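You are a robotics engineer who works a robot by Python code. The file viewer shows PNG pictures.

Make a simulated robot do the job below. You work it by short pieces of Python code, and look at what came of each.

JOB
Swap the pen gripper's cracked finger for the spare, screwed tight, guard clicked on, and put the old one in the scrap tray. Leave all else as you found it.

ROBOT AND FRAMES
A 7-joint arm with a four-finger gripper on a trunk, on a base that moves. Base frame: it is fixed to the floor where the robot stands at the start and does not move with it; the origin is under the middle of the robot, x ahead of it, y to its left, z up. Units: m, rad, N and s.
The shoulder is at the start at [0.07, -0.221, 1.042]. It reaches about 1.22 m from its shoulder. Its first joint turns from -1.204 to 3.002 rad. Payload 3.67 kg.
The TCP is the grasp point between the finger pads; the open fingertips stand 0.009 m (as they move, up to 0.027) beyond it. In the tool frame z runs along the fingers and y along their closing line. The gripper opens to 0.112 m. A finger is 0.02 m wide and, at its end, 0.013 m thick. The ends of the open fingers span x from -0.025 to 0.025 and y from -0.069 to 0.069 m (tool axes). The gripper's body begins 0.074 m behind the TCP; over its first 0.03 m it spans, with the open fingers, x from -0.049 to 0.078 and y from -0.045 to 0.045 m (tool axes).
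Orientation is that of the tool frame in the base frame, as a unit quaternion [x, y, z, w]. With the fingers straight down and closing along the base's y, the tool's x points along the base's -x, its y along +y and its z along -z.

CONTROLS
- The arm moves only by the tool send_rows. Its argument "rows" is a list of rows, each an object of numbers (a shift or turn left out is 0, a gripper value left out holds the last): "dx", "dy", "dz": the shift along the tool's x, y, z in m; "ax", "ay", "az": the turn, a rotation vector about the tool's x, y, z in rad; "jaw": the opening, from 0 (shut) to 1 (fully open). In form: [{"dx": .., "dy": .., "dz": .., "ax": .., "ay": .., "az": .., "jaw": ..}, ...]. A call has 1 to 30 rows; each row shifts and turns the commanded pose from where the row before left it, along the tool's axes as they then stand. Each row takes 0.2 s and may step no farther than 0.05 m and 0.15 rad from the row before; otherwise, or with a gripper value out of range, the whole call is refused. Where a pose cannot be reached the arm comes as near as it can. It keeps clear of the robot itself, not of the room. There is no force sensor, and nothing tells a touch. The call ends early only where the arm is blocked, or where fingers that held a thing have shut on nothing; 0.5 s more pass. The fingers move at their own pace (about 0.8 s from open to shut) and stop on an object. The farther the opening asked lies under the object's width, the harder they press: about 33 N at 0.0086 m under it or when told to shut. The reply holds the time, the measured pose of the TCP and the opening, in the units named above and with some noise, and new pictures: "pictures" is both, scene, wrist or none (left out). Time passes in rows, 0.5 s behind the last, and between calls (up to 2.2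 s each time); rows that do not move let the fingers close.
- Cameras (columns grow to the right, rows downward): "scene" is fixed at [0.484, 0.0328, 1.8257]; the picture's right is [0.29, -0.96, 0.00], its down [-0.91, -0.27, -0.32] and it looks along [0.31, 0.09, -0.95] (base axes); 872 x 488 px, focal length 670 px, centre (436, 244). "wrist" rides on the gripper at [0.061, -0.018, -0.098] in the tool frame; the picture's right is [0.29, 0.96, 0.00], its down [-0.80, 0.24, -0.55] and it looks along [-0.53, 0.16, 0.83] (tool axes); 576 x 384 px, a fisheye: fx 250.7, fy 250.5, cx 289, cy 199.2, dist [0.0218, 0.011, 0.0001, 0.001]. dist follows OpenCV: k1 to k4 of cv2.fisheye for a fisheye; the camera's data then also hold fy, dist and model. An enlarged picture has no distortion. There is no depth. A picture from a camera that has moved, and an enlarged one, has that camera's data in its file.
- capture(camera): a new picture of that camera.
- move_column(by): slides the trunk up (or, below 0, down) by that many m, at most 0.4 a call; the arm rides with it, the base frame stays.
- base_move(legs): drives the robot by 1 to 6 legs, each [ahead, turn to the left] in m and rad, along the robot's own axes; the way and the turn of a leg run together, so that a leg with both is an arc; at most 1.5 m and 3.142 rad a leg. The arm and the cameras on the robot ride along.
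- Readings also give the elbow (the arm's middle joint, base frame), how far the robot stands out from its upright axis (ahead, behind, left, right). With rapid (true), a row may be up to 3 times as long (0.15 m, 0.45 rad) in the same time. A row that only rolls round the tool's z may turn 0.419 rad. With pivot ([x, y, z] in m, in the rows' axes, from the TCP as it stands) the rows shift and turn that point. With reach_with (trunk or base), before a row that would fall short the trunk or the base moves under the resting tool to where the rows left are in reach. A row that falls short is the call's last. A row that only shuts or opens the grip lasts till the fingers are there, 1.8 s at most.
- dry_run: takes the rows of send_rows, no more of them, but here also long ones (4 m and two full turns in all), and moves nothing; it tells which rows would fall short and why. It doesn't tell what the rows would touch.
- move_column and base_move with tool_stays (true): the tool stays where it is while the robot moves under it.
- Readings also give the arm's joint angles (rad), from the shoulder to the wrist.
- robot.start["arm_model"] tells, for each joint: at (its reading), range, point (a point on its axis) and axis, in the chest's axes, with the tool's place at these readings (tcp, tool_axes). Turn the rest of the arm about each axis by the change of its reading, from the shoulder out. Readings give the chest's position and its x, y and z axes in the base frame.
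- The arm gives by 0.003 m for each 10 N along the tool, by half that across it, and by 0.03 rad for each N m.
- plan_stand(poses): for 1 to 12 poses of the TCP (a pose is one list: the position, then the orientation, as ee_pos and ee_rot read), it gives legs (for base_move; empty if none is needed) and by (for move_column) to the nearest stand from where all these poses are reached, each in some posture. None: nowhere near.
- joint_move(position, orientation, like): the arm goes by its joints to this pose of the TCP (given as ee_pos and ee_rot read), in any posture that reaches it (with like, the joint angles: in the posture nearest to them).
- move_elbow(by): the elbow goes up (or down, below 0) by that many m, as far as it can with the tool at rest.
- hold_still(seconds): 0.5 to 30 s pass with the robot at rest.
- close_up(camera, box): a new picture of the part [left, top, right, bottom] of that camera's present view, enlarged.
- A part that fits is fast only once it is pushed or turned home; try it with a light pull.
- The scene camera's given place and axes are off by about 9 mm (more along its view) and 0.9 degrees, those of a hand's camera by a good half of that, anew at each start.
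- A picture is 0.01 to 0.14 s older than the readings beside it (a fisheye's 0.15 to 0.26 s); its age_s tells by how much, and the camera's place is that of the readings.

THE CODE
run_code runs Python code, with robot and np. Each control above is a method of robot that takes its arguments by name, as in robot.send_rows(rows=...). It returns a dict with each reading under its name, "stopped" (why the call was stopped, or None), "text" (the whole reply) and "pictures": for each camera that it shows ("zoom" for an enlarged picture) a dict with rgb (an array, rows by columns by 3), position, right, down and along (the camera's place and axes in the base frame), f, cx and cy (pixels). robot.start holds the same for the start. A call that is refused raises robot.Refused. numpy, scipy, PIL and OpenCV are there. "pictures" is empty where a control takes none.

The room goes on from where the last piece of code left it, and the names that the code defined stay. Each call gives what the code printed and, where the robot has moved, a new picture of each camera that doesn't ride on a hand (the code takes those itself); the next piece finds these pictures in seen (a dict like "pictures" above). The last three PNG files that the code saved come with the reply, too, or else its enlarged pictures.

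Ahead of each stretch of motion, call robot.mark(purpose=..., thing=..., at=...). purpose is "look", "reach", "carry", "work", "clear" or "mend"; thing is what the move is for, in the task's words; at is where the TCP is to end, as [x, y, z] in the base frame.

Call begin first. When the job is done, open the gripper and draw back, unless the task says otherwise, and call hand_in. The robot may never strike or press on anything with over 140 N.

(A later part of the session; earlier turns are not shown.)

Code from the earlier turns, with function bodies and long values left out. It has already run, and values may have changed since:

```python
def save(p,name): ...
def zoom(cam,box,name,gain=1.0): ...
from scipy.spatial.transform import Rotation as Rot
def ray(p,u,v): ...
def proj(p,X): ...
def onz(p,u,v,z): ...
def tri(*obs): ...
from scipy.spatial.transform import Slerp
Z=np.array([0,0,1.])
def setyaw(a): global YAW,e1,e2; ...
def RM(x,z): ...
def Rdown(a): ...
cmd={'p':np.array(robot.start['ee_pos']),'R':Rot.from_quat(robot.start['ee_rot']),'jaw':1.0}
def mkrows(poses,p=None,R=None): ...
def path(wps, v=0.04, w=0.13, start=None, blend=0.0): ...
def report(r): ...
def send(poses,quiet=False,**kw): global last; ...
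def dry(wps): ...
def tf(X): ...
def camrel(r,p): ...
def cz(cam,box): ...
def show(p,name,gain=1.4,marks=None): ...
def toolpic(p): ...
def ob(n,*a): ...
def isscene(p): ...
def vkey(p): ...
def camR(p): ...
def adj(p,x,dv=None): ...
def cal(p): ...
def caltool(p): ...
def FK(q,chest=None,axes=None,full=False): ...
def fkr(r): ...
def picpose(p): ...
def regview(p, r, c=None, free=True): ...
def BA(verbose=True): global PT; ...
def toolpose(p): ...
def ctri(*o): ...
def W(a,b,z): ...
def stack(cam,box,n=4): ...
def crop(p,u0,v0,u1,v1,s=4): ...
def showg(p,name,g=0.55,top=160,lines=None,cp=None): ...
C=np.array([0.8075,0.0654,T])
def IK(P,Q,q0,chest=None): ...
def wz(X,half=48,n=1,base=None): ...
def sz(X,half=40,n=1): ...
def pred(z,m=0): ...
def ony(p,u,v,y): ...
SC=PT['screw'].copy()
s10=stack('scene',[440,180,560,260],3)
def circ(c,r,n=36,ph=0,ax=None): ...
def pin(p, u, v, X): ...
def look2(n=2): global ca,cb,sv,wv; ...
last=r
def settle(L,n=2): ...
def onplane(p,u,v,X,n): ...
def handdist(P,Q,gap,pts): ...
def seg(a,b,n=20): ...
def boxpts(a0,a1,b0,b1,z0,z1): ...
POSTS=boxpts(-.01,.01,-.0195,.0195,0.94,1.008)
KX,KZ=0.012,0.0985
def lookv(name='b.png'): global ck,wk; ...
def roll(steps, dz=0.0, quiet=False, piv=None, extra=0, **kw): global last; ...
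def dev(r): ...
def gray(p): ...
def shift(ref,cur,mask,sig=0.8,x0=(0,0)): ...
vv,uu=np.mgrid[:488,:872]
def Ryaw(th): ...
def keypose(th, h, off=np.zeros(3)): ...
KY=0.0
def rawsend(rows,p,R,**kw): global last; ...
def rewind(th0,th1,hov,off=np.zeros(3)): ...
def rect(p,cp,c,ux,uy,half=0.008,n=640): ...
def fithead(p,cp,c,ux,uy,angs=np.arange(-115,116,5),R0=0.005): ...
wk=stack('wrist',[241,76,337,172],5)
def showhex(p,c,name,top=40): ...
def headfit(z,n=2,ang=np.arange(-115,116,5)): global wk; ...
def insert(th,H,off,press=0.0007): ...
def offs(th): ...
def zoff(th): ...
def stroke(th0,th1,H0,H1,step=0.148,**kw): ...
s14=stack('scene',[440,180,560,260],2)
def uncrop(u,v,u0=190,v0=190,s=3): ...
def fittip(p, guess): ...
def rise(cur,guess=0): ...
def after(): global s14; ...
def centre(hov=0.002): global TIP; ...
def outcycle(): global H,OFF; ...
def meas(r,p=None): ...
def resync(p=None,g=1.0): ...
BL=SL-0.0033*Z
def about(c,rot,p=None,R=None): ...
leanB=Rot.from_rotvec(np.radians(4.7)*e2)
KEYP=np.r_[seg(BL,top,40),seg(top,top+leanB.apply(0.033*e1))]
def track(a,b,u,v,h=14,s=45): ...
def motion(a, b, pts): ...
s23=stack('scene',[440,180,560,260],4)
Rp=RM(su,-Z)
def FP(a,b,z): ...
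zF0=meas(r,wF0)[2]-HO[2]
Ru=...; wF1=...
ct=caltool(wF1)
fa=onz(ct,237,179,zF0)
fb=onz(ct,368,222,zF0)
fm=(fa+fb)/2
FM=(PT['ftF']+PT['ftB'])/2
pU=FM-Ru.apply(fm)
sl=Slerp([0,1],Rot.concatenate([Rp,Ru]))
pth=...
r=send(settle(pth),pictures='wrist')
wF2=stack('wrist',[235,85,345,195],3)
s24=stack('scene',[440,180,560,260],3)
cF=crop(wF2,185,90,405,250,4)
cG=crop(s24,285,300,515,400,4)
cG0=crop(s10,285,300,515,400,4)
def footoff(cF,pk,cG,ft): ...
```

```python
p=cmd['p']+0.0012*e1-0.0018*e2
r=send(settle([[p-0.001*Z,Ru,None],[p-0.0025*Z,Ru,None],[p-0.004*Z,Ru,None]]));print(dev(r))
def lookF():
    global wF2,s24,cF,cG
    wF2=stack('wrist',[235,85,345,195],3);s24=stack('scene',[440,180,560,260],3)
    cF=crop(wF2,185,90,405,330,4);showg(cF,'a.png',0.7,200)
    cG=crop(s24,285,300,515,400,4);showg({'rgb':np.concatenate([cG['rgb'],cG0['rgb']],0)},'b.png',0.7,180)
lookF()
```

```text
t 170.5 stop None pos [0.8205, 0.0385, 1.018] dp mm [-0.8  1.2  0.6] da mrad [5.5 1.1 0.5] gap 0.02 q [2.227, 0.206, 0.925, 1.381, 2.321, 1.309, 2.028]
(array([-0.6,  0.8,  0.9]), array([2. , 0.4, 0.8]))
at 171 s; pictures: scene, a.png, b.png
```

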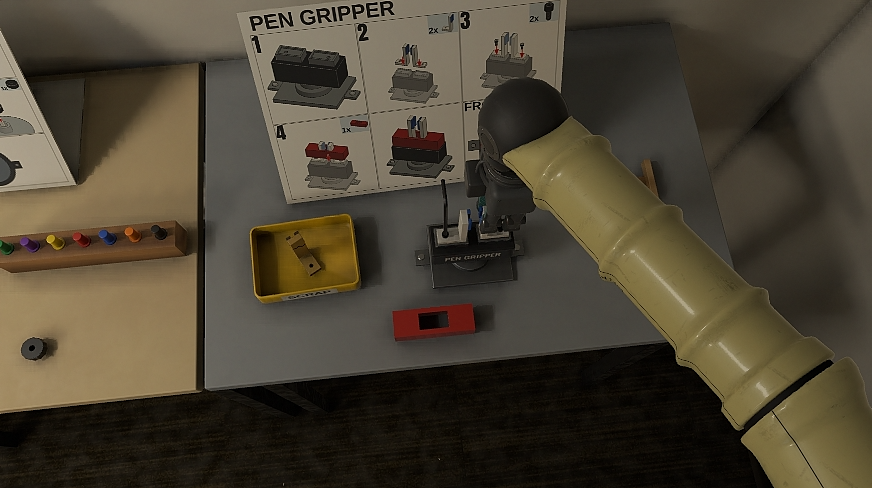

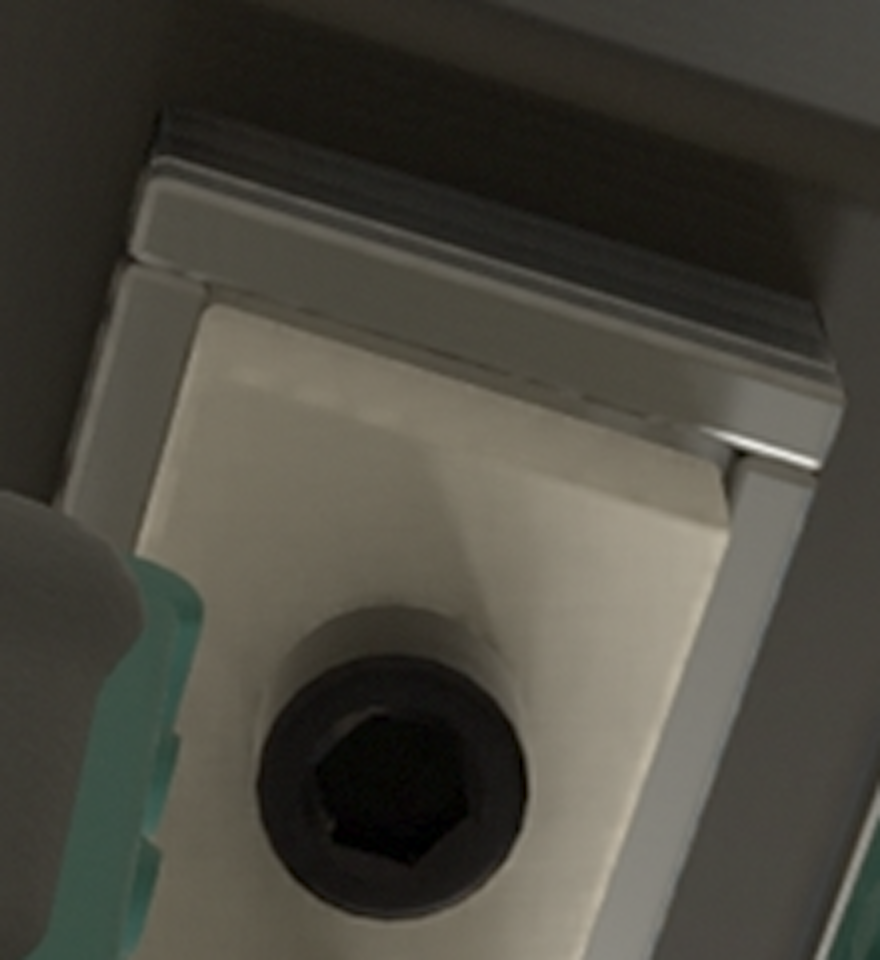

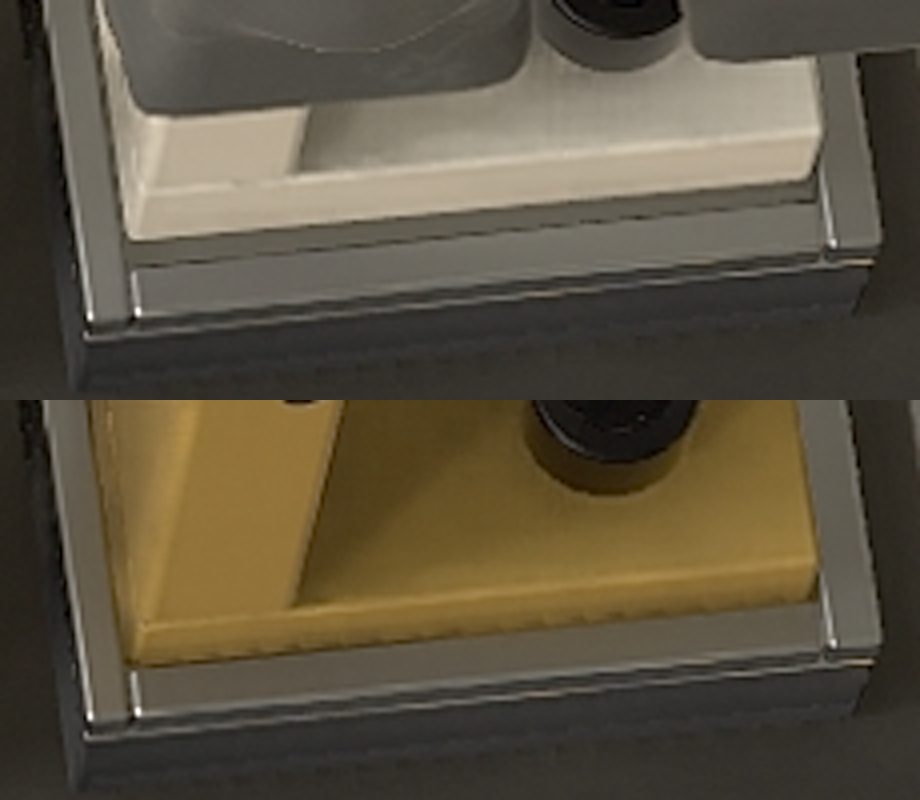

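```python
def footoff(cF,pk,fc,cG,ft,hs):
    ct=caltool(cF)
    for h in hs:
        A=[onz(ct,*uv,zF0+h+0.005) for uv in pk];B=[onz(ct,*uv,zF0) for uv in fc]
        dw=Ru.apply(np.mean(B,0)-np.mean(A,0))
        N=[tf(onz(cal(cG),*uv,0.9436+h)) for uv in ft];O=[tf(onz(cal(cG0),*uv,0.9436)) for uv in[(143,225),(817,160)]]
        print(h,'wrist',np.round([dw@e1*1e3,dw@e2*1e3],2),'scene',((np.mean(N,0)-np.mean(O,0))[:2]*1e3).round(2))
footoff(cF,[(208,286),(738,453)],[(197,362),(730,533)],cG,[(143,192),(824,125)],[0.0035,0.0045,0.0055])
```

```text
0.0035 wrist [0.33 0.61] scene [0.78 0.03]
0.0045 wrist [0.42 0.36] scene [0.44 0.17]
0.0055 wrist [0.52 0.12] scene [0.1  0.31]
at 171 s; pictures: none, as the robot has not moved
```

```python
p=cmd['p']-0.0005*e1-0.0003*e2
r=send(settle([[p-h*Z,Ru,None] for h in (0.0005,0.0015,0.0028,0.0042,0.0055)]));print(dev(r))
lookF()
```

```text
t 172.0 stop None pos [0.8207, 0.0377, 1.014] dp mm [-0.3  0.9  2.1] da mrad [5.5 1.1 0.5] gap 0.02 q [2.224, 0.208, 0.923, 1.384, 2.32, 1.302, 2.028]
(array([-0.1,  0.7,  3.1]), array([ 5.2, -0. ,  0.4]))
at 172 s; pictures: scene, a.png, b.png
```

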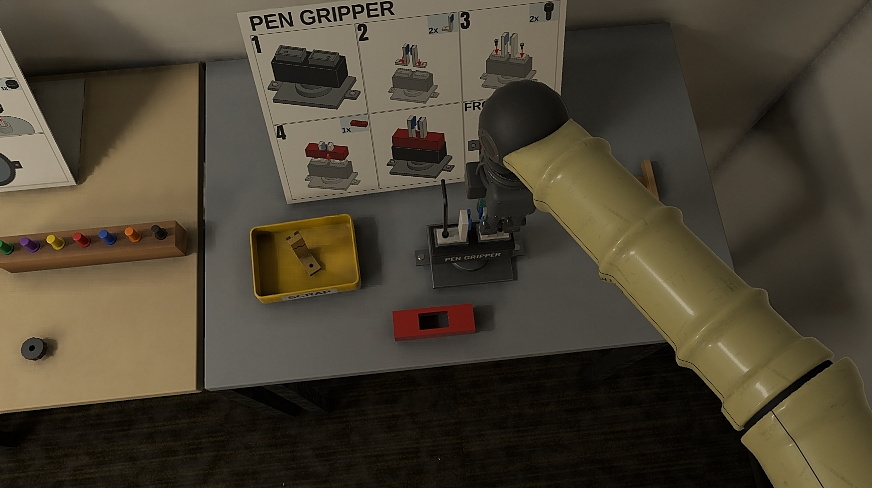

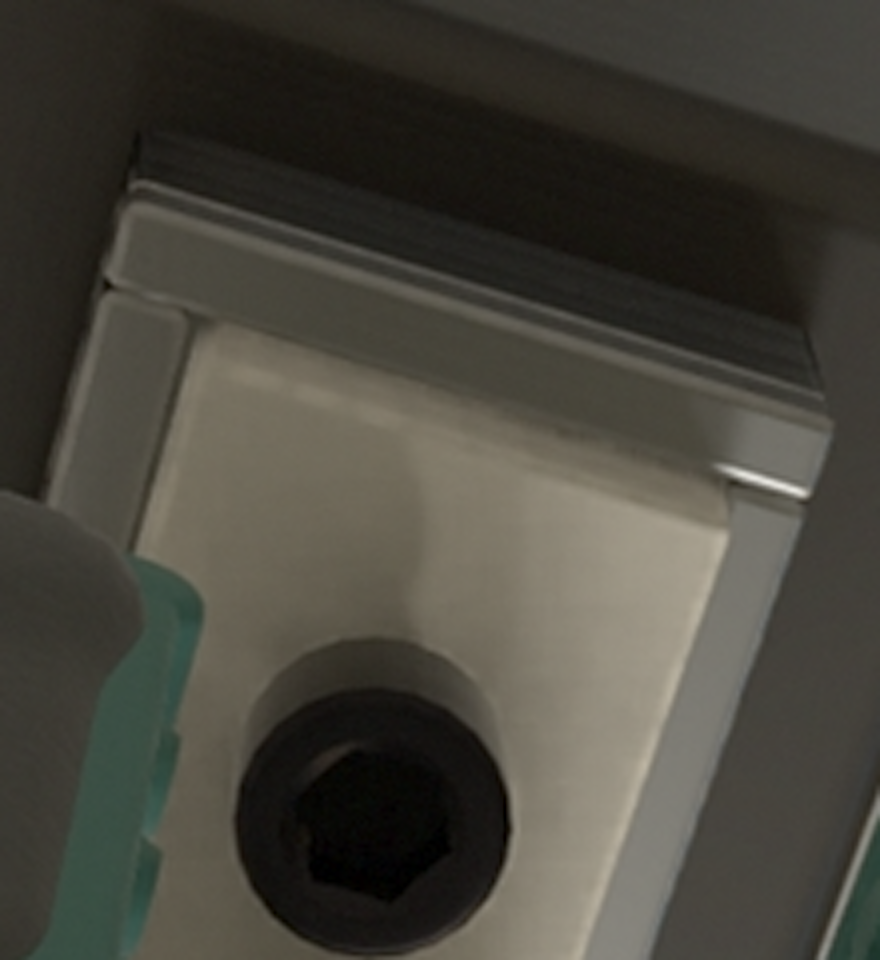

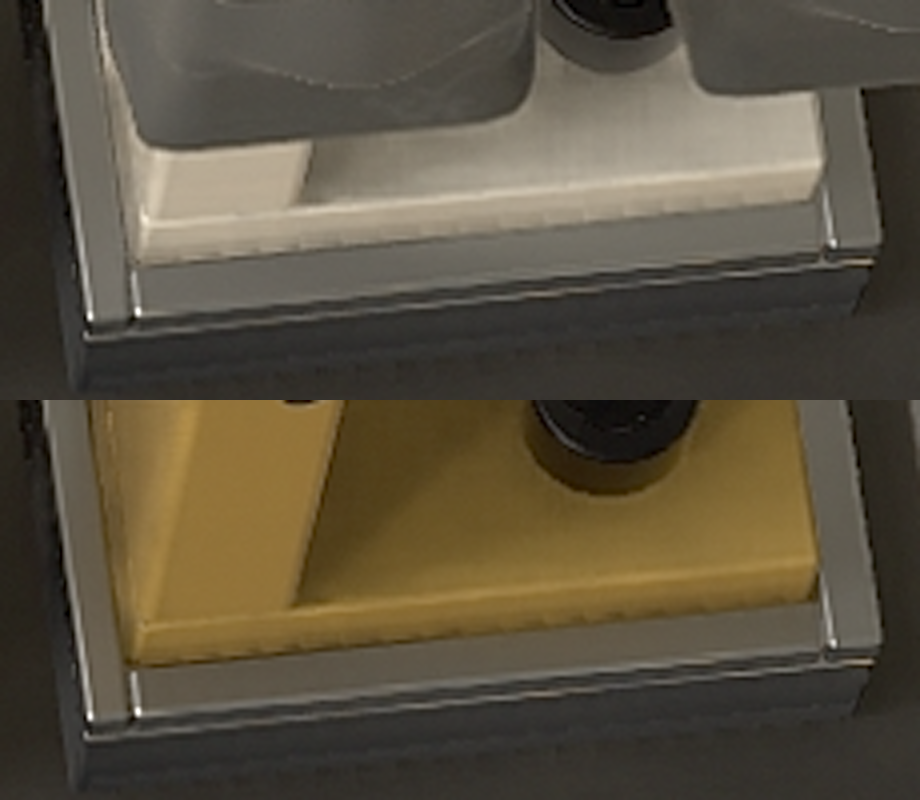

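```python
ct=caltool(cF);zt=zF0-0.0105;Pn=np.array([onz(ct,*uv,zt) for uv in[(388,902),(311,878),(449,853),(296,807),(356,750),(435,777)]]);Pn-=Pn.mean(0)
an=np.degrees(np.arctan2(Pn[:,1],Pn[:,0]));print(an,(an+90)%60)
p=cmd['p'].copy()
robot.mark(purpose='clear',thing='spare finger',at=np.r_[p[:2],1.085].tolist())
r=send([[p+0.0007*Z,Ru,None],[p+0.0007*Z,Ru,0.29]]+path([(p+0.03*Z,Ru,None,0.015),(np.r_[p[:2],1.075],Ru,0.22,0.035)]))
KX=0.0125;tipV=np.array([KX,0,KZ])
Rl2=leanB*Ryaw(-np.pi);pL2=BL-Rl2.apply(tipV)
robot.mark(purpose='reach',thing='hex key',at=pL2.tolist())
pa=pL2-Rl2.apply([0,0,0.04]);pm=W(0.005,-0.01,1.088)
La=path([(pm,Ryaw(np.pi/2-0.28),None)],w=0.145)
rows=mkrows(La);d=-1.5*np.pi+0.28+0.4;rows+=[dict(az=float(d/10))]*10
Rb=Ryaw(-np.pi+0.4);Lb=settle(path([(pa,Rl2,None),(pL2-Rl2.apply([0,0,0.021]),Rl2,None,0.01)],w=0.145,start=(pm,Rb,None)))
rows+=mkrows(Lb,pm,Rb)
r=rawsend(rows,Lb[-1][0],Rl2,pictures='wrist');regview(r['pictures']['wrist'],r,cmd);print(dev(r))
wv=stack('wrist',[225,95,355,235],1);showg(wv,'a.png',0.55,200)
s25=stack('scene',[440,180,560,260],5);showg(s25,'b.png',0.6,160);showg(crop(s25,395,230,485,335,7),'c.png',0.6,70)
```

```text
[ 151.5754 -146.7608   91.5474  -91.0099  -28.4773   32.9339] [ 1.5754  3.2392  1.5474 58.9901  1.5227  2.9339]
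t 174.0 stop None pos [0.8205, 0.0369, 1.077] dp mm [-0.5  0.1  2. ] da mrad [7.2 0.  0.5] gap 0.0244 q [2.269, 0.204, 0.951, 1.326, 2.354, 1.389, 2.0]
t 177.9 stop None pos [0.8135, 0.1087, 1.0655] dp mm [ 0.  -0.1  1.2] da mrad [ 0.3 -0.3  2.6] gap 0.0244 q [1.895, 0.175, 1.546, 1.203, 1.909, 1.778, -2.487]
(array([0.4, 0.2, 0.7]), array([ 1.2, -0.8,  2.5]))
at 178 s; pictures: scene, a.png, b.png, c.png
```

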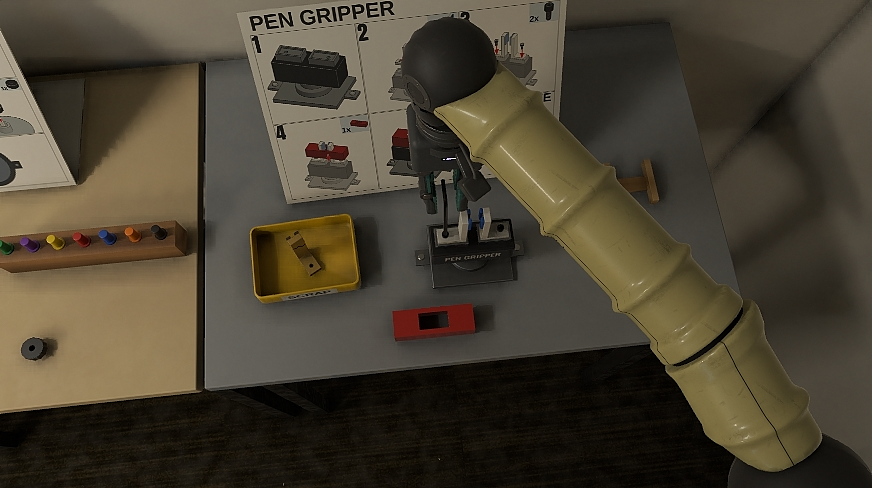

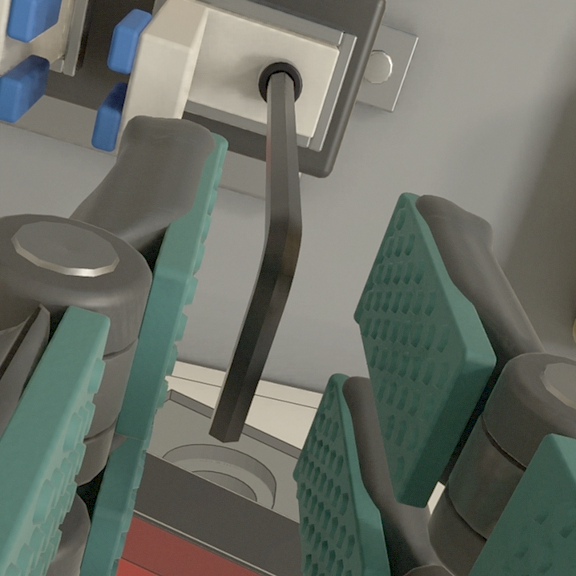

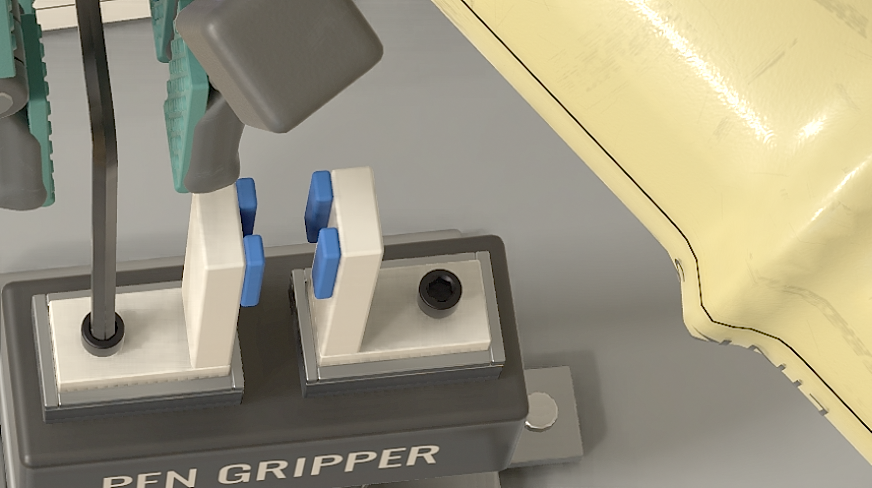

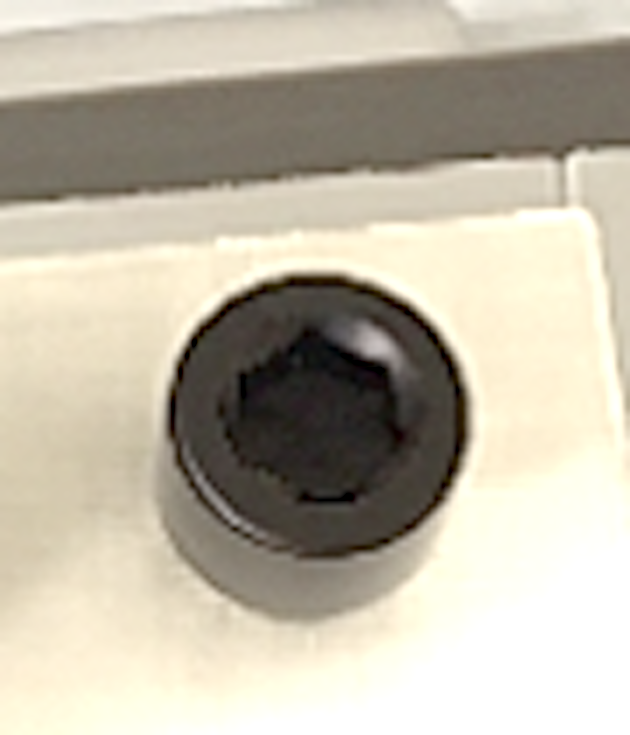

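```python
ct=caltool(wv);resync(wv,0.7)
a_=onz(ct,280,83,KZ+0.022-0.0033);b_=onz(ct,226,436,KZ+0.022-0.091);print(a_*1e3,b_*1e3)
sh=Rl2.apply([np.clip(a_[0]-KX,-0.001,0.001),0.5*(a_[1]+b_[1])*0.7,0])
p=pL2+sh
L=path([(p,Rl2,None)],v=0.01)+[[p,Rl2,None],[p,Rl2,0.0]]
r=send(L)
if 0.004<r['finger_gap']<0.007:
    AX=SC.copy();H=0.0042;th0=-np.pi+np.radians(1.6)
    pH,Rq=keypose(th0,H+0.003)
    robot.mark(purpose='carry',thing='hex key',at=pH.tolist())
    L=[[*about(BL+0.001*Z,Rot.from_rotvec(-np.radians(a)*e2)),None] for a in (1.6,3.2,4.7)]
    p,Q=L[-1][:2]
    L+=path([(p+0.006*Z,Q,None,0.003),(np.r_[p[:2],1.112],Q,None,0.028),(np.r_[(p*0.75+pH*0.25)[:2],1.128],Rq,None),(np.r_[(p*0.25+pH*0.75)[:2],1.128],Rq,None,0.03),(np.r_[pH[:2],1.112],Rq,None),(pH+0.012*Z,Rq,None,0.025),(pH,Rq,None,0.006)],start=(p,Q,None))
    r=send(settle(L),pictures='wrist');regview(r['pictures']['wrist'],r,cmd);print(dev(r))
    TIP=np.array([KX,0,KZ])
    c=headfit(KZ+0.003,4);t_,sc=fittip(wk,TIP);print(c[0]*1e3,c[1:],t_*1e3,sc);ck=crop(wk,190,190,390,390,3);showg(ck,'b.png',0.55,120);showhex(wk,c[0],'a.png')
    s26=stack('scene',[440,180,560,260],3);cb=crop(s26,395,230,485,335,7);showg(cb,'c.png',0.6,100)
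```

```text
resync mm [-0.  -0.4  0.6]
[ 13.0732  -1.2438 117.2   ] [-22.6471   0.2588  29.5   ]
t 179.3 stop None pos [0.8102, 0.1075, 1.0433] dp mm [-1.3 -0.1 -0.1] da mrad [2.2 0.  0.1] gap 0.0052 q [1.876, 0.187, 1.536, 1.234, 1.899, 1.754, -2.473]
t 183.2 stop None pos [0.8343, 0.0351, 1.056] dp mm [0.3 0.1 0.8] da mrad [0.  0.  1.5] gap 0.0052 q [1.888, 0.311, 1.541, 1.302, 1.847, 1.717, -2.506]
(array([0.5, 0. , 1.1]), array([-0.7,  2.5,  2.4]))
[ 12.7034  -1.0073 101.5   ] (np.float64(4.719333504912865), np.float64(0.028759374338158672)) [12.2  -0.65 98.5 ] 0.8975565504257021
at 183 s; pictures: scene, b.png, a.png, c.png
```

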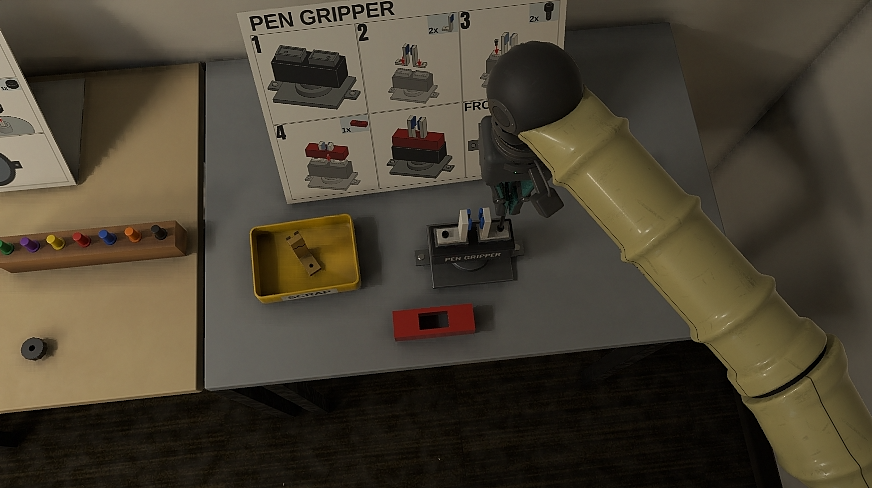

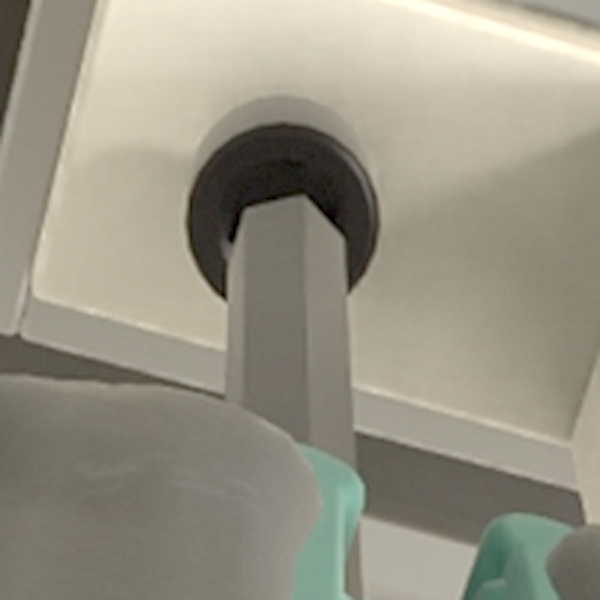

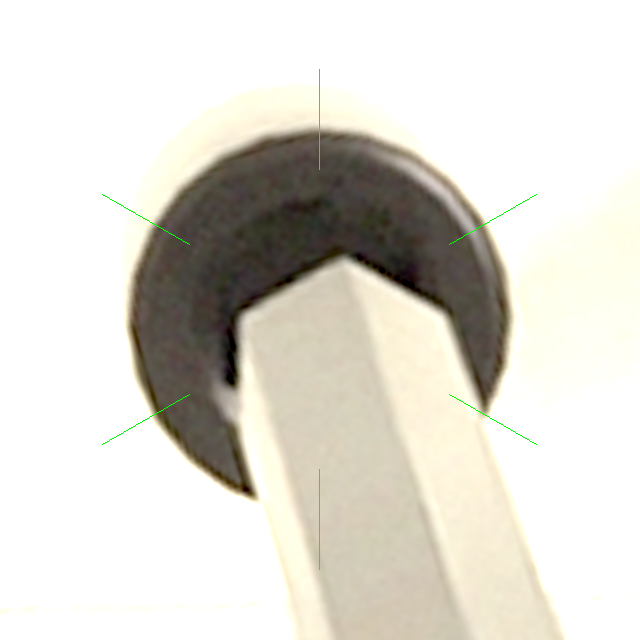

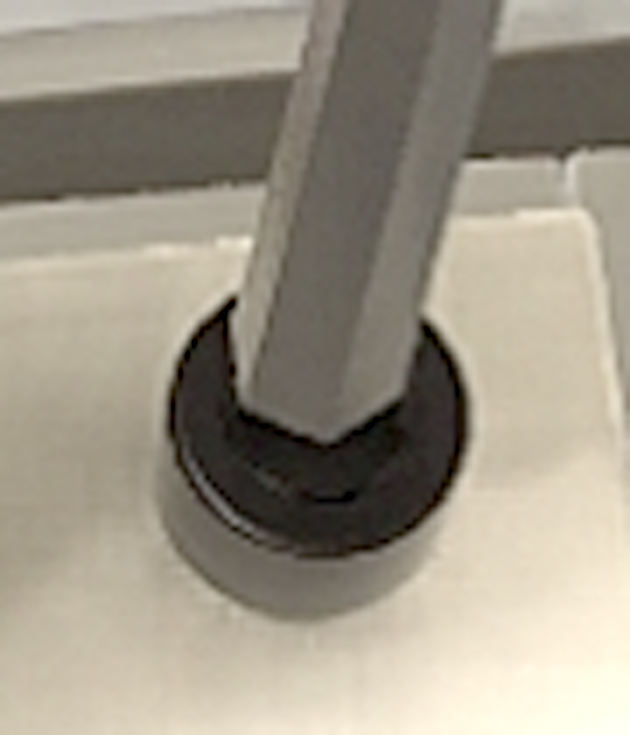

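```python
TIP=t_;resync(wk,0.8)
hov=meas(last,wk)[2]-KZ-SC[2]-H;cH=onz(caltool(wk),*proj(caltool(wk),c[0]),KZ+hov);corr=cmd['R'].apply(np.r_[(cH-TIP)[:2],0]);print(hov,corr)
def seat_from_hover(corr,H,press=0.001):
    p=cmd['p']+corr;z0=SC[2]+H+KZ
    r=send(settle([[np.r_[p[:2],z0+h],cmd['R'],None] for h in (0.0015,0.0,-0.002,-0.0033-press)],1))
    c=headfit(KZ-0.0033);print('seat',(c[0]-TIP)[:2]*1e3,np.round(c[1:],3),dev(r));return np.linalg.norm((c[0]-TIP)[:2])<0.0006 and not r['stopped']
def instroke(th0,th1,H0,H1,step=0.148,press=0.0009,bend=None,ns=2):
    global KX,KY
    KX,KY=TIP[0],TIP[1]
    o0=cmd['p']-keypose(th0,0)[0];o0[2]=0
    n=int(np.ceil(abs(th1-th0)/step));L=[]
    for s in np.arange(1,n+1)/n:
        th=th0+s*(th1-th0);b=-np.interp(th,[-np.pi,0,2.2],[0.0003,0.0003,0.001])*e2
        k=np.clip(1-(th-th0)/1.5,0,1) if bend is None else 1
        L.append([*keypose(th,H0+s*(H1-H0)-0.0033-press,k*o0+(1-k)*b),None])
    L=settle(L,ns)
    if len(L)>30:
        r=send(L[:18],quiet=True);print('mid',dev(r))
        if r['stopped']:return r
        L=L[18:]
    r=send(L);print('end',dev(r));return r
rr2=np.hypot(uu-440.1,(vv-288.8)/0.92);mHead2=(rr2>17)&(rr2<25)&((vv>291)|(np.abs(uu-441)>18))
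def rise2(cur,guess):
    k=(proj(cal(s10),SC+0.001*Z)-proj(cal(s10),SC));d=shift(s25,cur,mHead2,x0=k*(guess*1e3-4.2));h=d@k/(k@k);return h+4.2,d-h*k
def after2():
    global s14
    c=headfit(KZ-0.0033);s14=stack('scene',[440,180,560,260],2);h,e=rise2(s14,H)
    print('end seat',(c[0]-TIP)[:2]*1e3,'rise',h,e,'expected',H*1e3)
    showg(crop(wk,190,190,390,390,3),'b.png',0.55,140);showg(crop(s14,395,230,485,335,7),'c.png',0.6,100);return h*1e-3
robot.mark(purpose='work',thing="spare finger's screw",at=keypose(2.2,-0.0033)[0].tolist())
TH1=np.radians(126)
if seat_from_hover(corr,H):
    r=instroke(th0,TH1,H,H-0.00083);H-=0.00083;h=after2()
```

```text
resync mm [0.  0.3 0.7]
0.003662070922371567 [-0.0002 -0.0004  0.    ]
t 184.5 stop None pos [0.8338, 0.0356, 1.0489] dp mm [-0.1  0.8  1. ] da mrad [-1.6 -2.3  1.5] gap 0.0052 q [1.881, 0.316, 1.538, 1.314, 1.84, 1.707, -2.501]
seat [-0.1202 -0.0886] [4.765 0.023] (array([ 0.1, -0.4,  0.8]), array([-0.6, -0.6,  2.2]))
mid (array([-0.4,  0.7,  1.3]), array([10.6, -6.7, -3.6]))
t 192.9 stop None pos [0.8248, 0.0427, 1.0473] dp mm [-0.1  1.1  0.1] da mrad [10.9 -4.1 -3.6] gap 0.0052 q [2.262, 0.187, 0.908, 1.346, 2.37, 1.325, 2.628]
end (array([-0.7,  0.2,  0.8]), array([11.1, -6.4, -2.6]))
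end seat [ 0.7255 -1.1015] rise 3.3855871749877586 [0.0717 0.0212] expected 3.3699999999999997
at 193 s; pictures: scene, b.png, c.png
```

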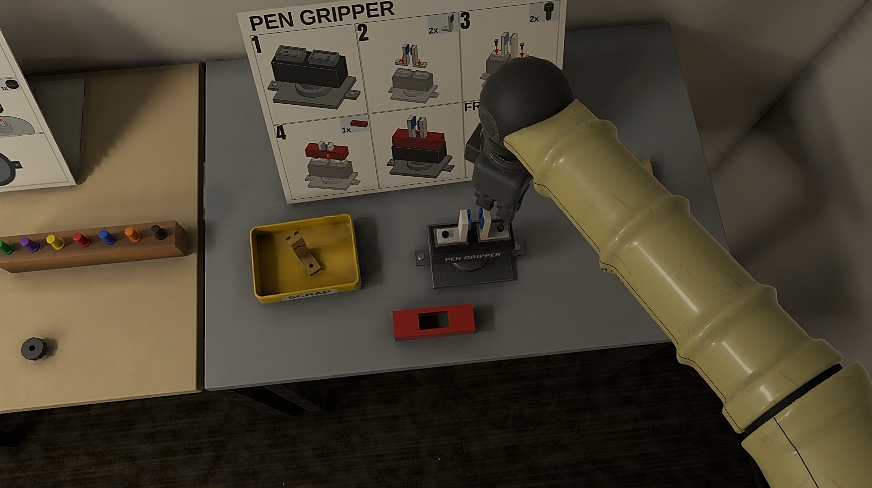

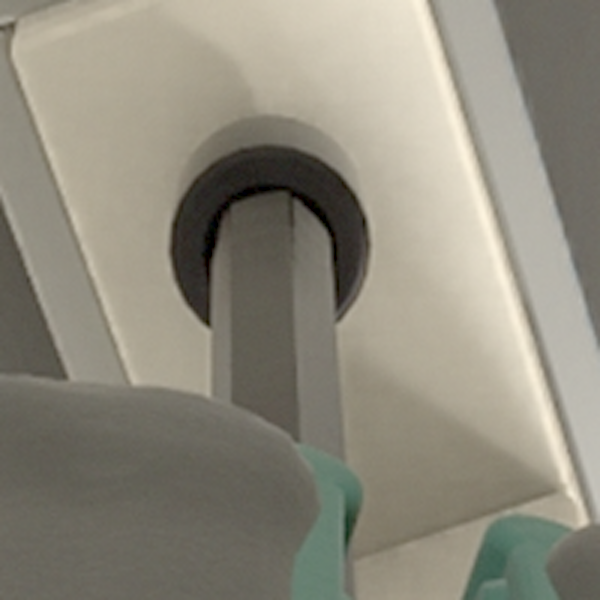

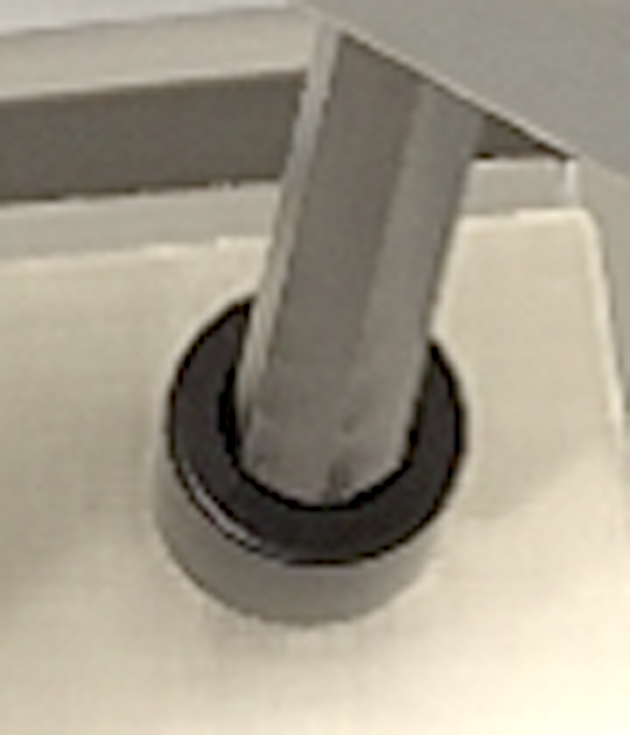

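```python
BT=[-np.pi,-0.5,2.2];B1=[0,-0.0002,0.0003];B2=[-0.0003,-0.0011,-0.0019]
def instroke(th0,th1,H0,H1,step=0.148,press=0.0009,ns=2,keep=False):
    global KX,KY
    KX,KY=TIP[0],TIP[1]
    bf=lambda th:np.interp(th,BT,B1)*e1+np.interp(th,BT,B2)*e2
    o0=cmd['p']-keypose(th0,0)[0]-bf(th0);o0[2]=0
    n=int(np.ceil(abs(th1-th0)/step));L=[]
    for s in np.arange(1,n+1)/n:
        th=th0+s*(th1-th0);k=1 if keep else np.clip(1-(th-th0)/1.5,0,1)
        L.append([*keypose(th,H0+s*(H1-H0)-0.0033-press,k*o0+bf(th)),None])
    L=settle(L,ns)
    if len(L)>30:
        r=send(L[:18],quiet=True);print('mid',dev(r))
        if r['stopped']:return r
        L=L[18:]
    r=send(L);print('end',dev(r));return r
def rewind(th0,th1,hov,off=np.zeros(3),relief=np.zeros(3)):
    p0=cmd['p']+relief;d=th1-th0;b=np.sign(d)*0.05;R0=cmd['R']*Rot.from_rotvec([0,0,b]);d-=b;up=p0+0.006*Z;up2=p0+0.011*Z
    side=max(0,(tf(up2)[1]-tf(AX)[1])+0.002);up2=up2-side*e2
    rows=mkrows([(p0+0.001*Z,R0,None),(p0+0.004*Z,R0,None),(up+0.002*Z,R0,None),(up2,R0,None)])
    wts=np.r_[0.5,np.ones(int(np.ceil(abs(d)/0.41))-1),0.5];rows+=[dict(az=float(a)) for a in d*wts/wts.sum()]
    p1,R1=keypose(th1,hov,off)
    rows+=mkrows([(p1+0.002*Z,R1,None),(p1,R1,None),(p1,R1,None),(p1,R1,None)],up2,R1)
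    return rawsend(rows,p1,R1,pictures='wrist')
def reseat(thfrom,thto,relief=np.zeros(3)):
    r=rewind(thfrom,thto,H+0.003,-0.0003*e2,relief)
    if r['stopped']:return False
    resync(r['pictures']['wrist'],0.4);hov=0.5*(meas(r,r['pictures']['wrist'])[2]+cmd['p'][2])-KZ-SC[2]-H
    corr,ok=centre(hov);showhex(wk,np.r_[TIP[:2],KZ+hov]+cmd['R'].inv().apply(corr),'a.png')
    return ok and seat_from_hover(corr,H)
if reseat(TH1,-np.pi,cmd['R'].apply([0.0004,-0.0008,0])):
    r=instroke(-np.pi,TH1,H,H-0.00083);H-=0.00083;h=after2()
```

```text
t 197.4 stop None pos [0.8334, 0.0365, 1.0544] dp mm [-0.1  0.9  0. ] da mrad [ 1.6  2.4 -6.1] gap 0.0052 q [1.883, 0.312, 1.546, 1.306, 1.841, 1.716, -2.522]
resync mm [ 0.3  0.6 -0.2]
tip [12.8  -0.65] 0.88 corr [ 0.6766 -0.7718] fit [4.759 0.03 ]
t 198.7 stop None pos [0.8326, 0.035, 1.0476] dp mm [-1.7 -0.   0.5] da mrad [ 3.1 -5.5 -6.1] gap 0.0052 q [1.878, 0.319, 1.543, 1.319, 1.834, 1.703, -2.517]
seat [-0.1403 -0.2333] [4.763 0.027] (array([-0.2, -0.4,  1.2]), array([ 3.5, -6. , -7.1]))
mid (array([0.2, 0.1, 2.5]), array([ 6.1, -1.2, -8.9]))
t 207.1 stop None pos [0.8257, 0.0419, 1.0466] dp mm [0.  0.4 0.3] da mrad [ 8.1 -3.8 -4.8] gap 0.0052 q [2.246, 0.194, 0.934, 1.34, 2.346, 1.342, 2.642]
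end (array([0.2, 1.9, 1.3]), array([ 9.2, -4.4, -4.7]))
end seat [ 0.8796 -0.4127] rise 2.588366717050267 [0.0517 0.0153] expected 2.5399999999999996
at 207 s; pictures: scene, a.png, b.png, c.png
```

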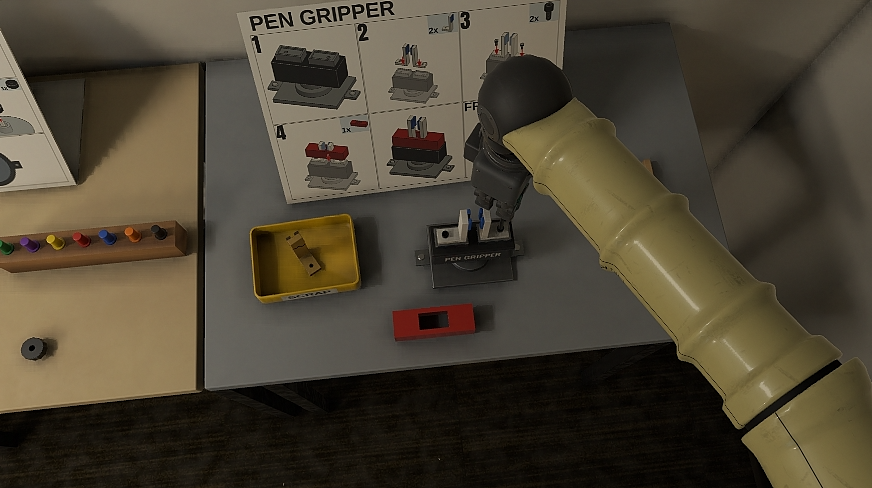

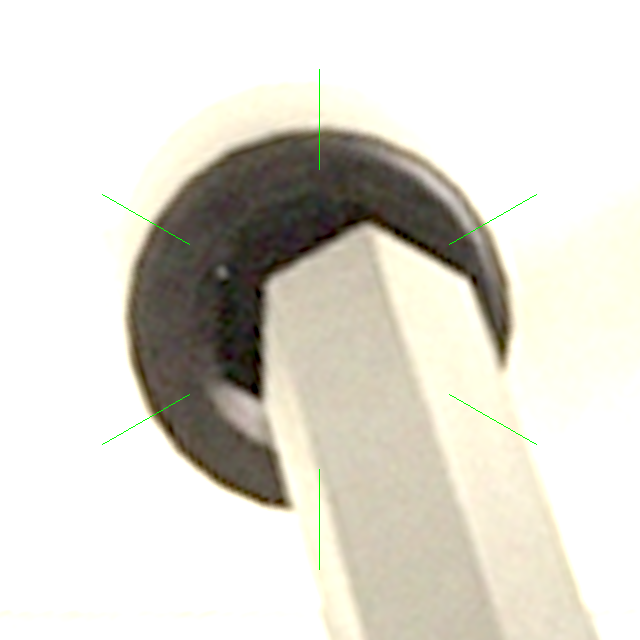

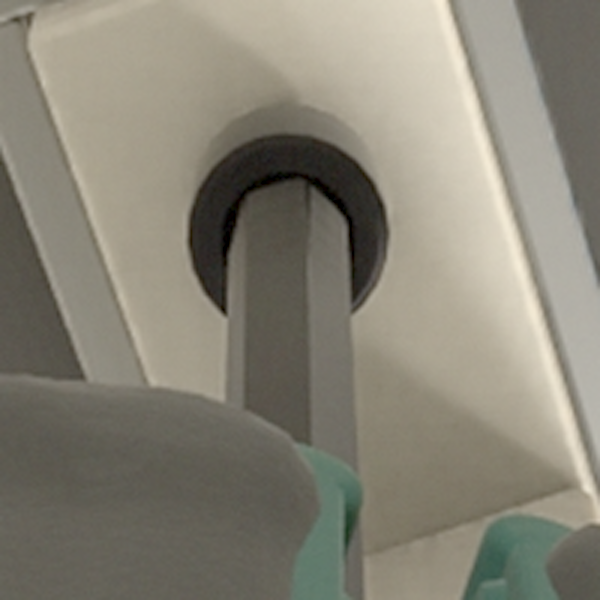

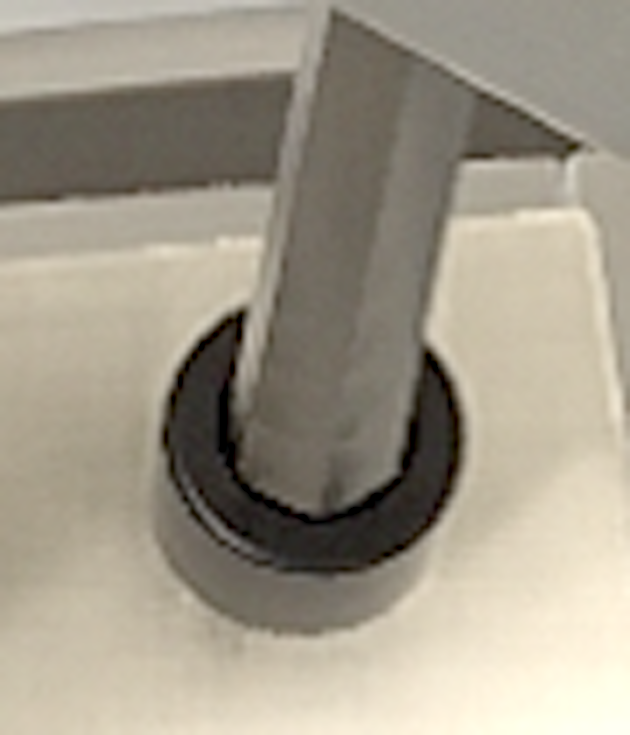

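```python
B2=[-0.0005,-0.0011,-0.0022]
for i in range(2):
    TIP=TIP+[0.0003,0,0]
    if not reseat(TH1,-np.pi,cmd['R'].apply([0.0001,-0.0003,0])):print('check');break
    r=instroke(-np.pi,TH1,H,H-0.00083,press=0.0004);H-=0.00083;h=after2()
    if r['stopped'] or abs(h-H)>0.0003:print('check2');break
```

```text
t 211.6 stop None pos [0.8331, 0.0358, 1.054] dp mm [-1.   0.   0.5] da mrad [ 2.   0.4 -6.1] gap 0.0052 q [1.876, 0.314, 1.555, 1.309, 1.834, 1.719, -2.519]
resync mm [-0.9  0.2 -0.4]
tip [13.45 -0.55] 0.92 corr [ 1.5757 -0.3653] fit [4.785 0.023]
t 212.7 stop None pos [0.8347, 0.0357, 1.0467] dp mm [-0.6  0.2  0.5] da mrad [ 0.  0. -8.] gap 0.0052 q [1.871, 0.312, 1.55, 1.309, 1.831, 1.714, -2.52]
seat [ 0.405  -0.3074] [4.73  0.018] (array([-1.1,  1.2,  0.6]), array([-0.3,  1.8, -5.6]))
mid (array([-0.3,  0.2,  0.7]), array([10.5, -4.7,  0.4]))
t 220.9 stop None pos [0.8273, 0.0425, 1.0473] dp mm [1.2 0.7 1.3] da mrad [10.   0.3 -4.8] gap 0.0052 q [2.232, 0.201, 0.953, 1.332, 2.332, 1.36, 2.648]
end (array([0.1, 0.1, 0.7]), array([ 8.9,  3.4, -7.2]))
end seat [0.7254 0.0341] rise 1.8270035656040404 [0.0478 0.0141] expected 1.7099999999999997
t 225.8 stop None pos [0.8331, 0.0358, 1.0543] dp mm [-1.6 -0.1  1.6] da mrad [1.6 2.4 0.2] gap 0.0052 q [1.874, 0.311, 1.56, 1.302, 1.834, 1.726, -2.527]
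resync mm [-0.8 -0.   1.3]
tip [13.9 -0.4] 0.95 corr [ 1.3577 -0.2822] fit [4.766 0.031]
t 226.9 stop None pos [0.8364, 0.0348, 1.0456] dp mm [ 0.7 -0.8  0.2] da mrad [3.1 4.7 2.2] gap 0.0052 q [1.859, 0.312, 1.569, 1.302, 1.822, 1.728, -2.529]
seat [ 0.7757 -0.0155] [4.682 0.022] (array([-0. , -0.6,  0.1]), array([2.4, 7.9, 0.8]))
check
at 227 s; pictures: scene, b.png, c.png, a.png
```

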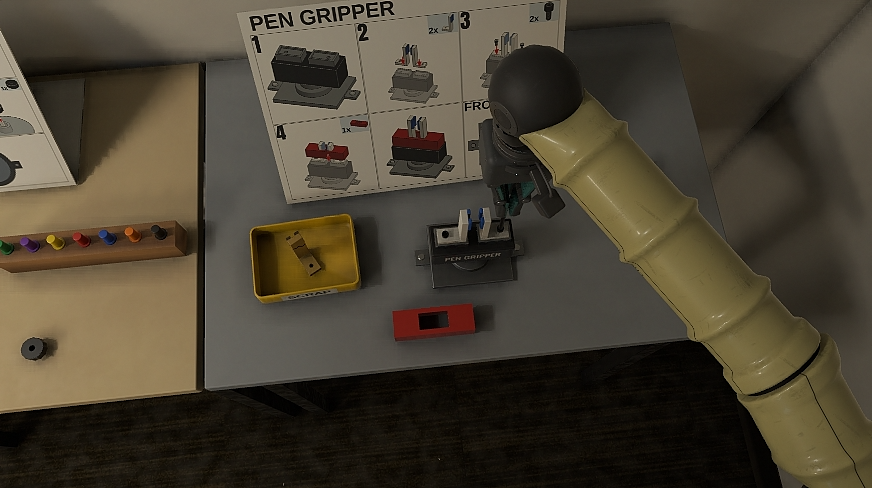

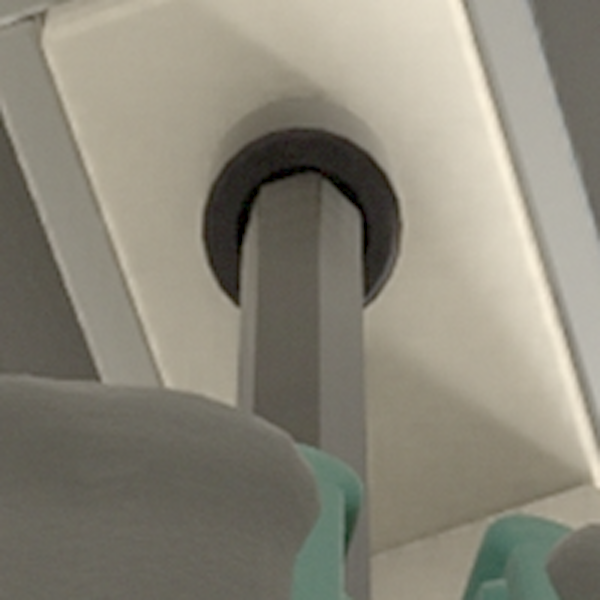

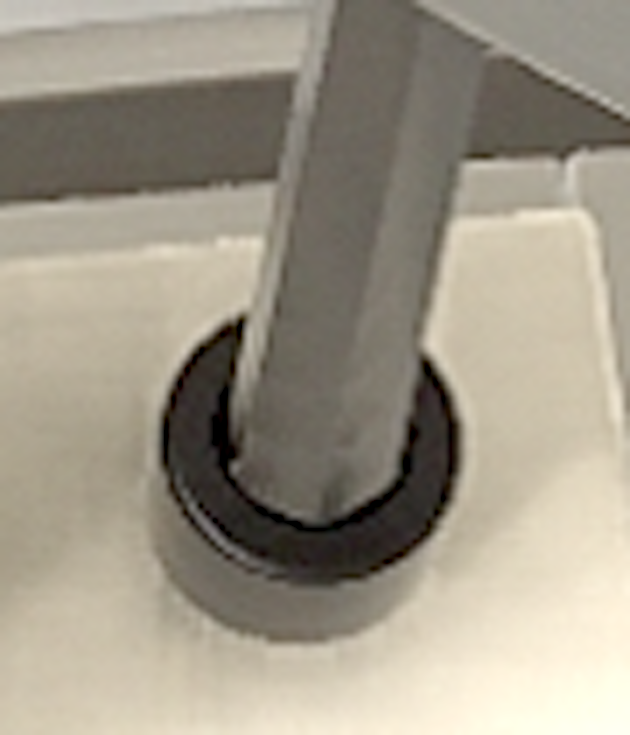

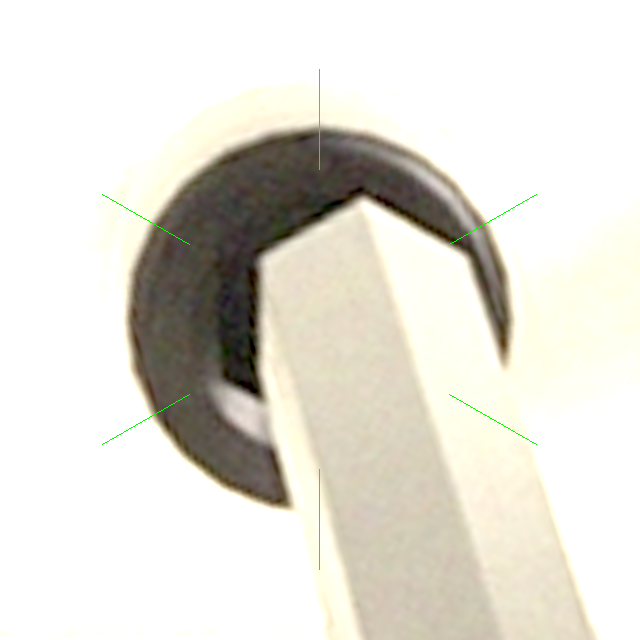

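```python
lookv();s14=stack('scene',[440,180,560,260],3);showg(crop(s14,395,230,485,335,7),'c.png',0.6,100);showg(s14,'a.png',0.6,160)
c=headfit(KZ-0.0033,3);print(c)
```

```text
(array([ 0.0147, -0.0004,  0.0952]), np.float64(4.6857045531682), np.float64(0.02595637957337882))
at 227 s; pictures: b.png, c.png, a.png
```

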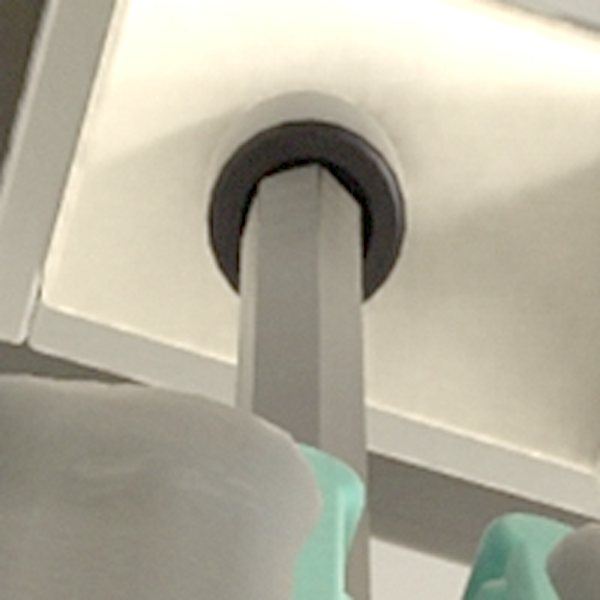

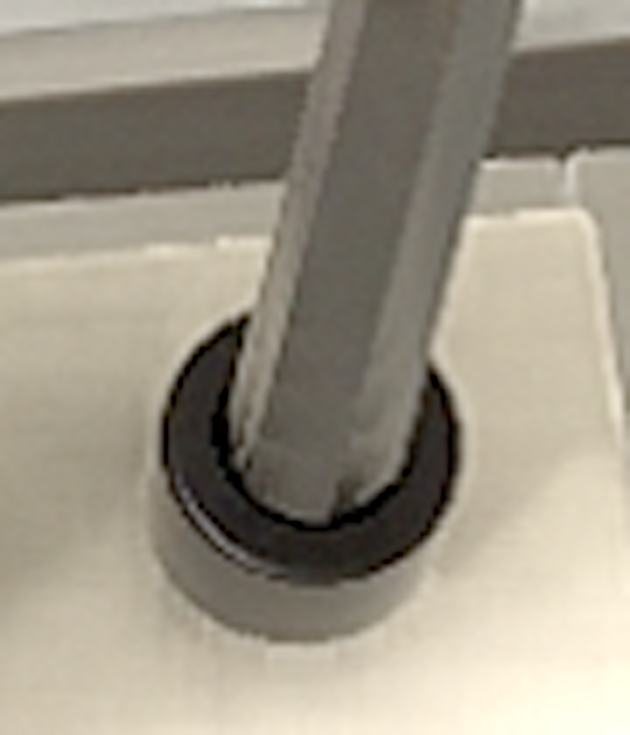

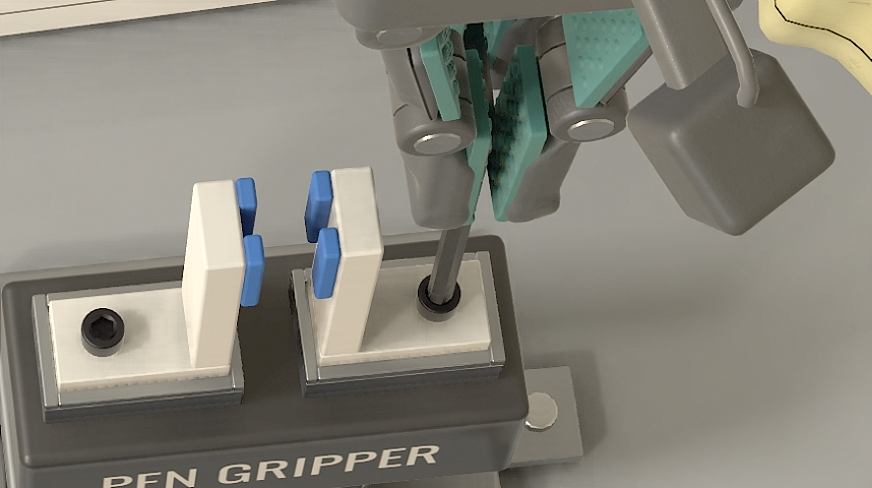

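```python
TIP=np.array([0.0140,-0.0004,KZ]);H=0.00178
r=instroke(-np.pi,TH1,H,H-0.00083,press=0.0005);H-=0.00083;h=after2()
def headcentre(p,guess):
    c=fithead(p,cal(p),SC+guess*Z,-e1,e2,np.r_[np.arange(-125,126,5)]);return c
for nm,p_,g in (('orig',s10,0),('proud',s25,0.0042),('now',s14,H)):
    c=headcentre(p_,g);print(nm,proj(cal(p_),c[0]),c[1:])
```

```text
mid (array([-0.3,  0.5,  1.5]), array([ 3. , -6.1, -7.2]))
t 235.2 stop None pos [0.8259, 0.0431, 1.0478] dp mm [-0.4  0.8  2.6] da mrad [ 8.4 -1.  -2. ] gap 0.0052 q [2.224, 0.208, 0.974, 1.333, 2.311, 1.367, 2.658]
end (array([-0.2,  0.1,  3.8]), array([10.3, -3.1, -5.3]))
end seat [ 0.9524 -0.3747] rise 0.9688952628370302 [0.0377 0.0111] expected 0.9499999999999998
orig [438.067  295.2434] (np.float64(4.787883452706468), np.float64(0.037459561503412786))
proud [439.9102 289.2225] (np.float64(4.75684947221241), np.float64(0.03889847691150905))
now [438.4398 294.3314] (np.float64(4.712680150782013), np.float64(0.04590434548507272))
at 235 s; pictures: scene, b.png, c.png
```

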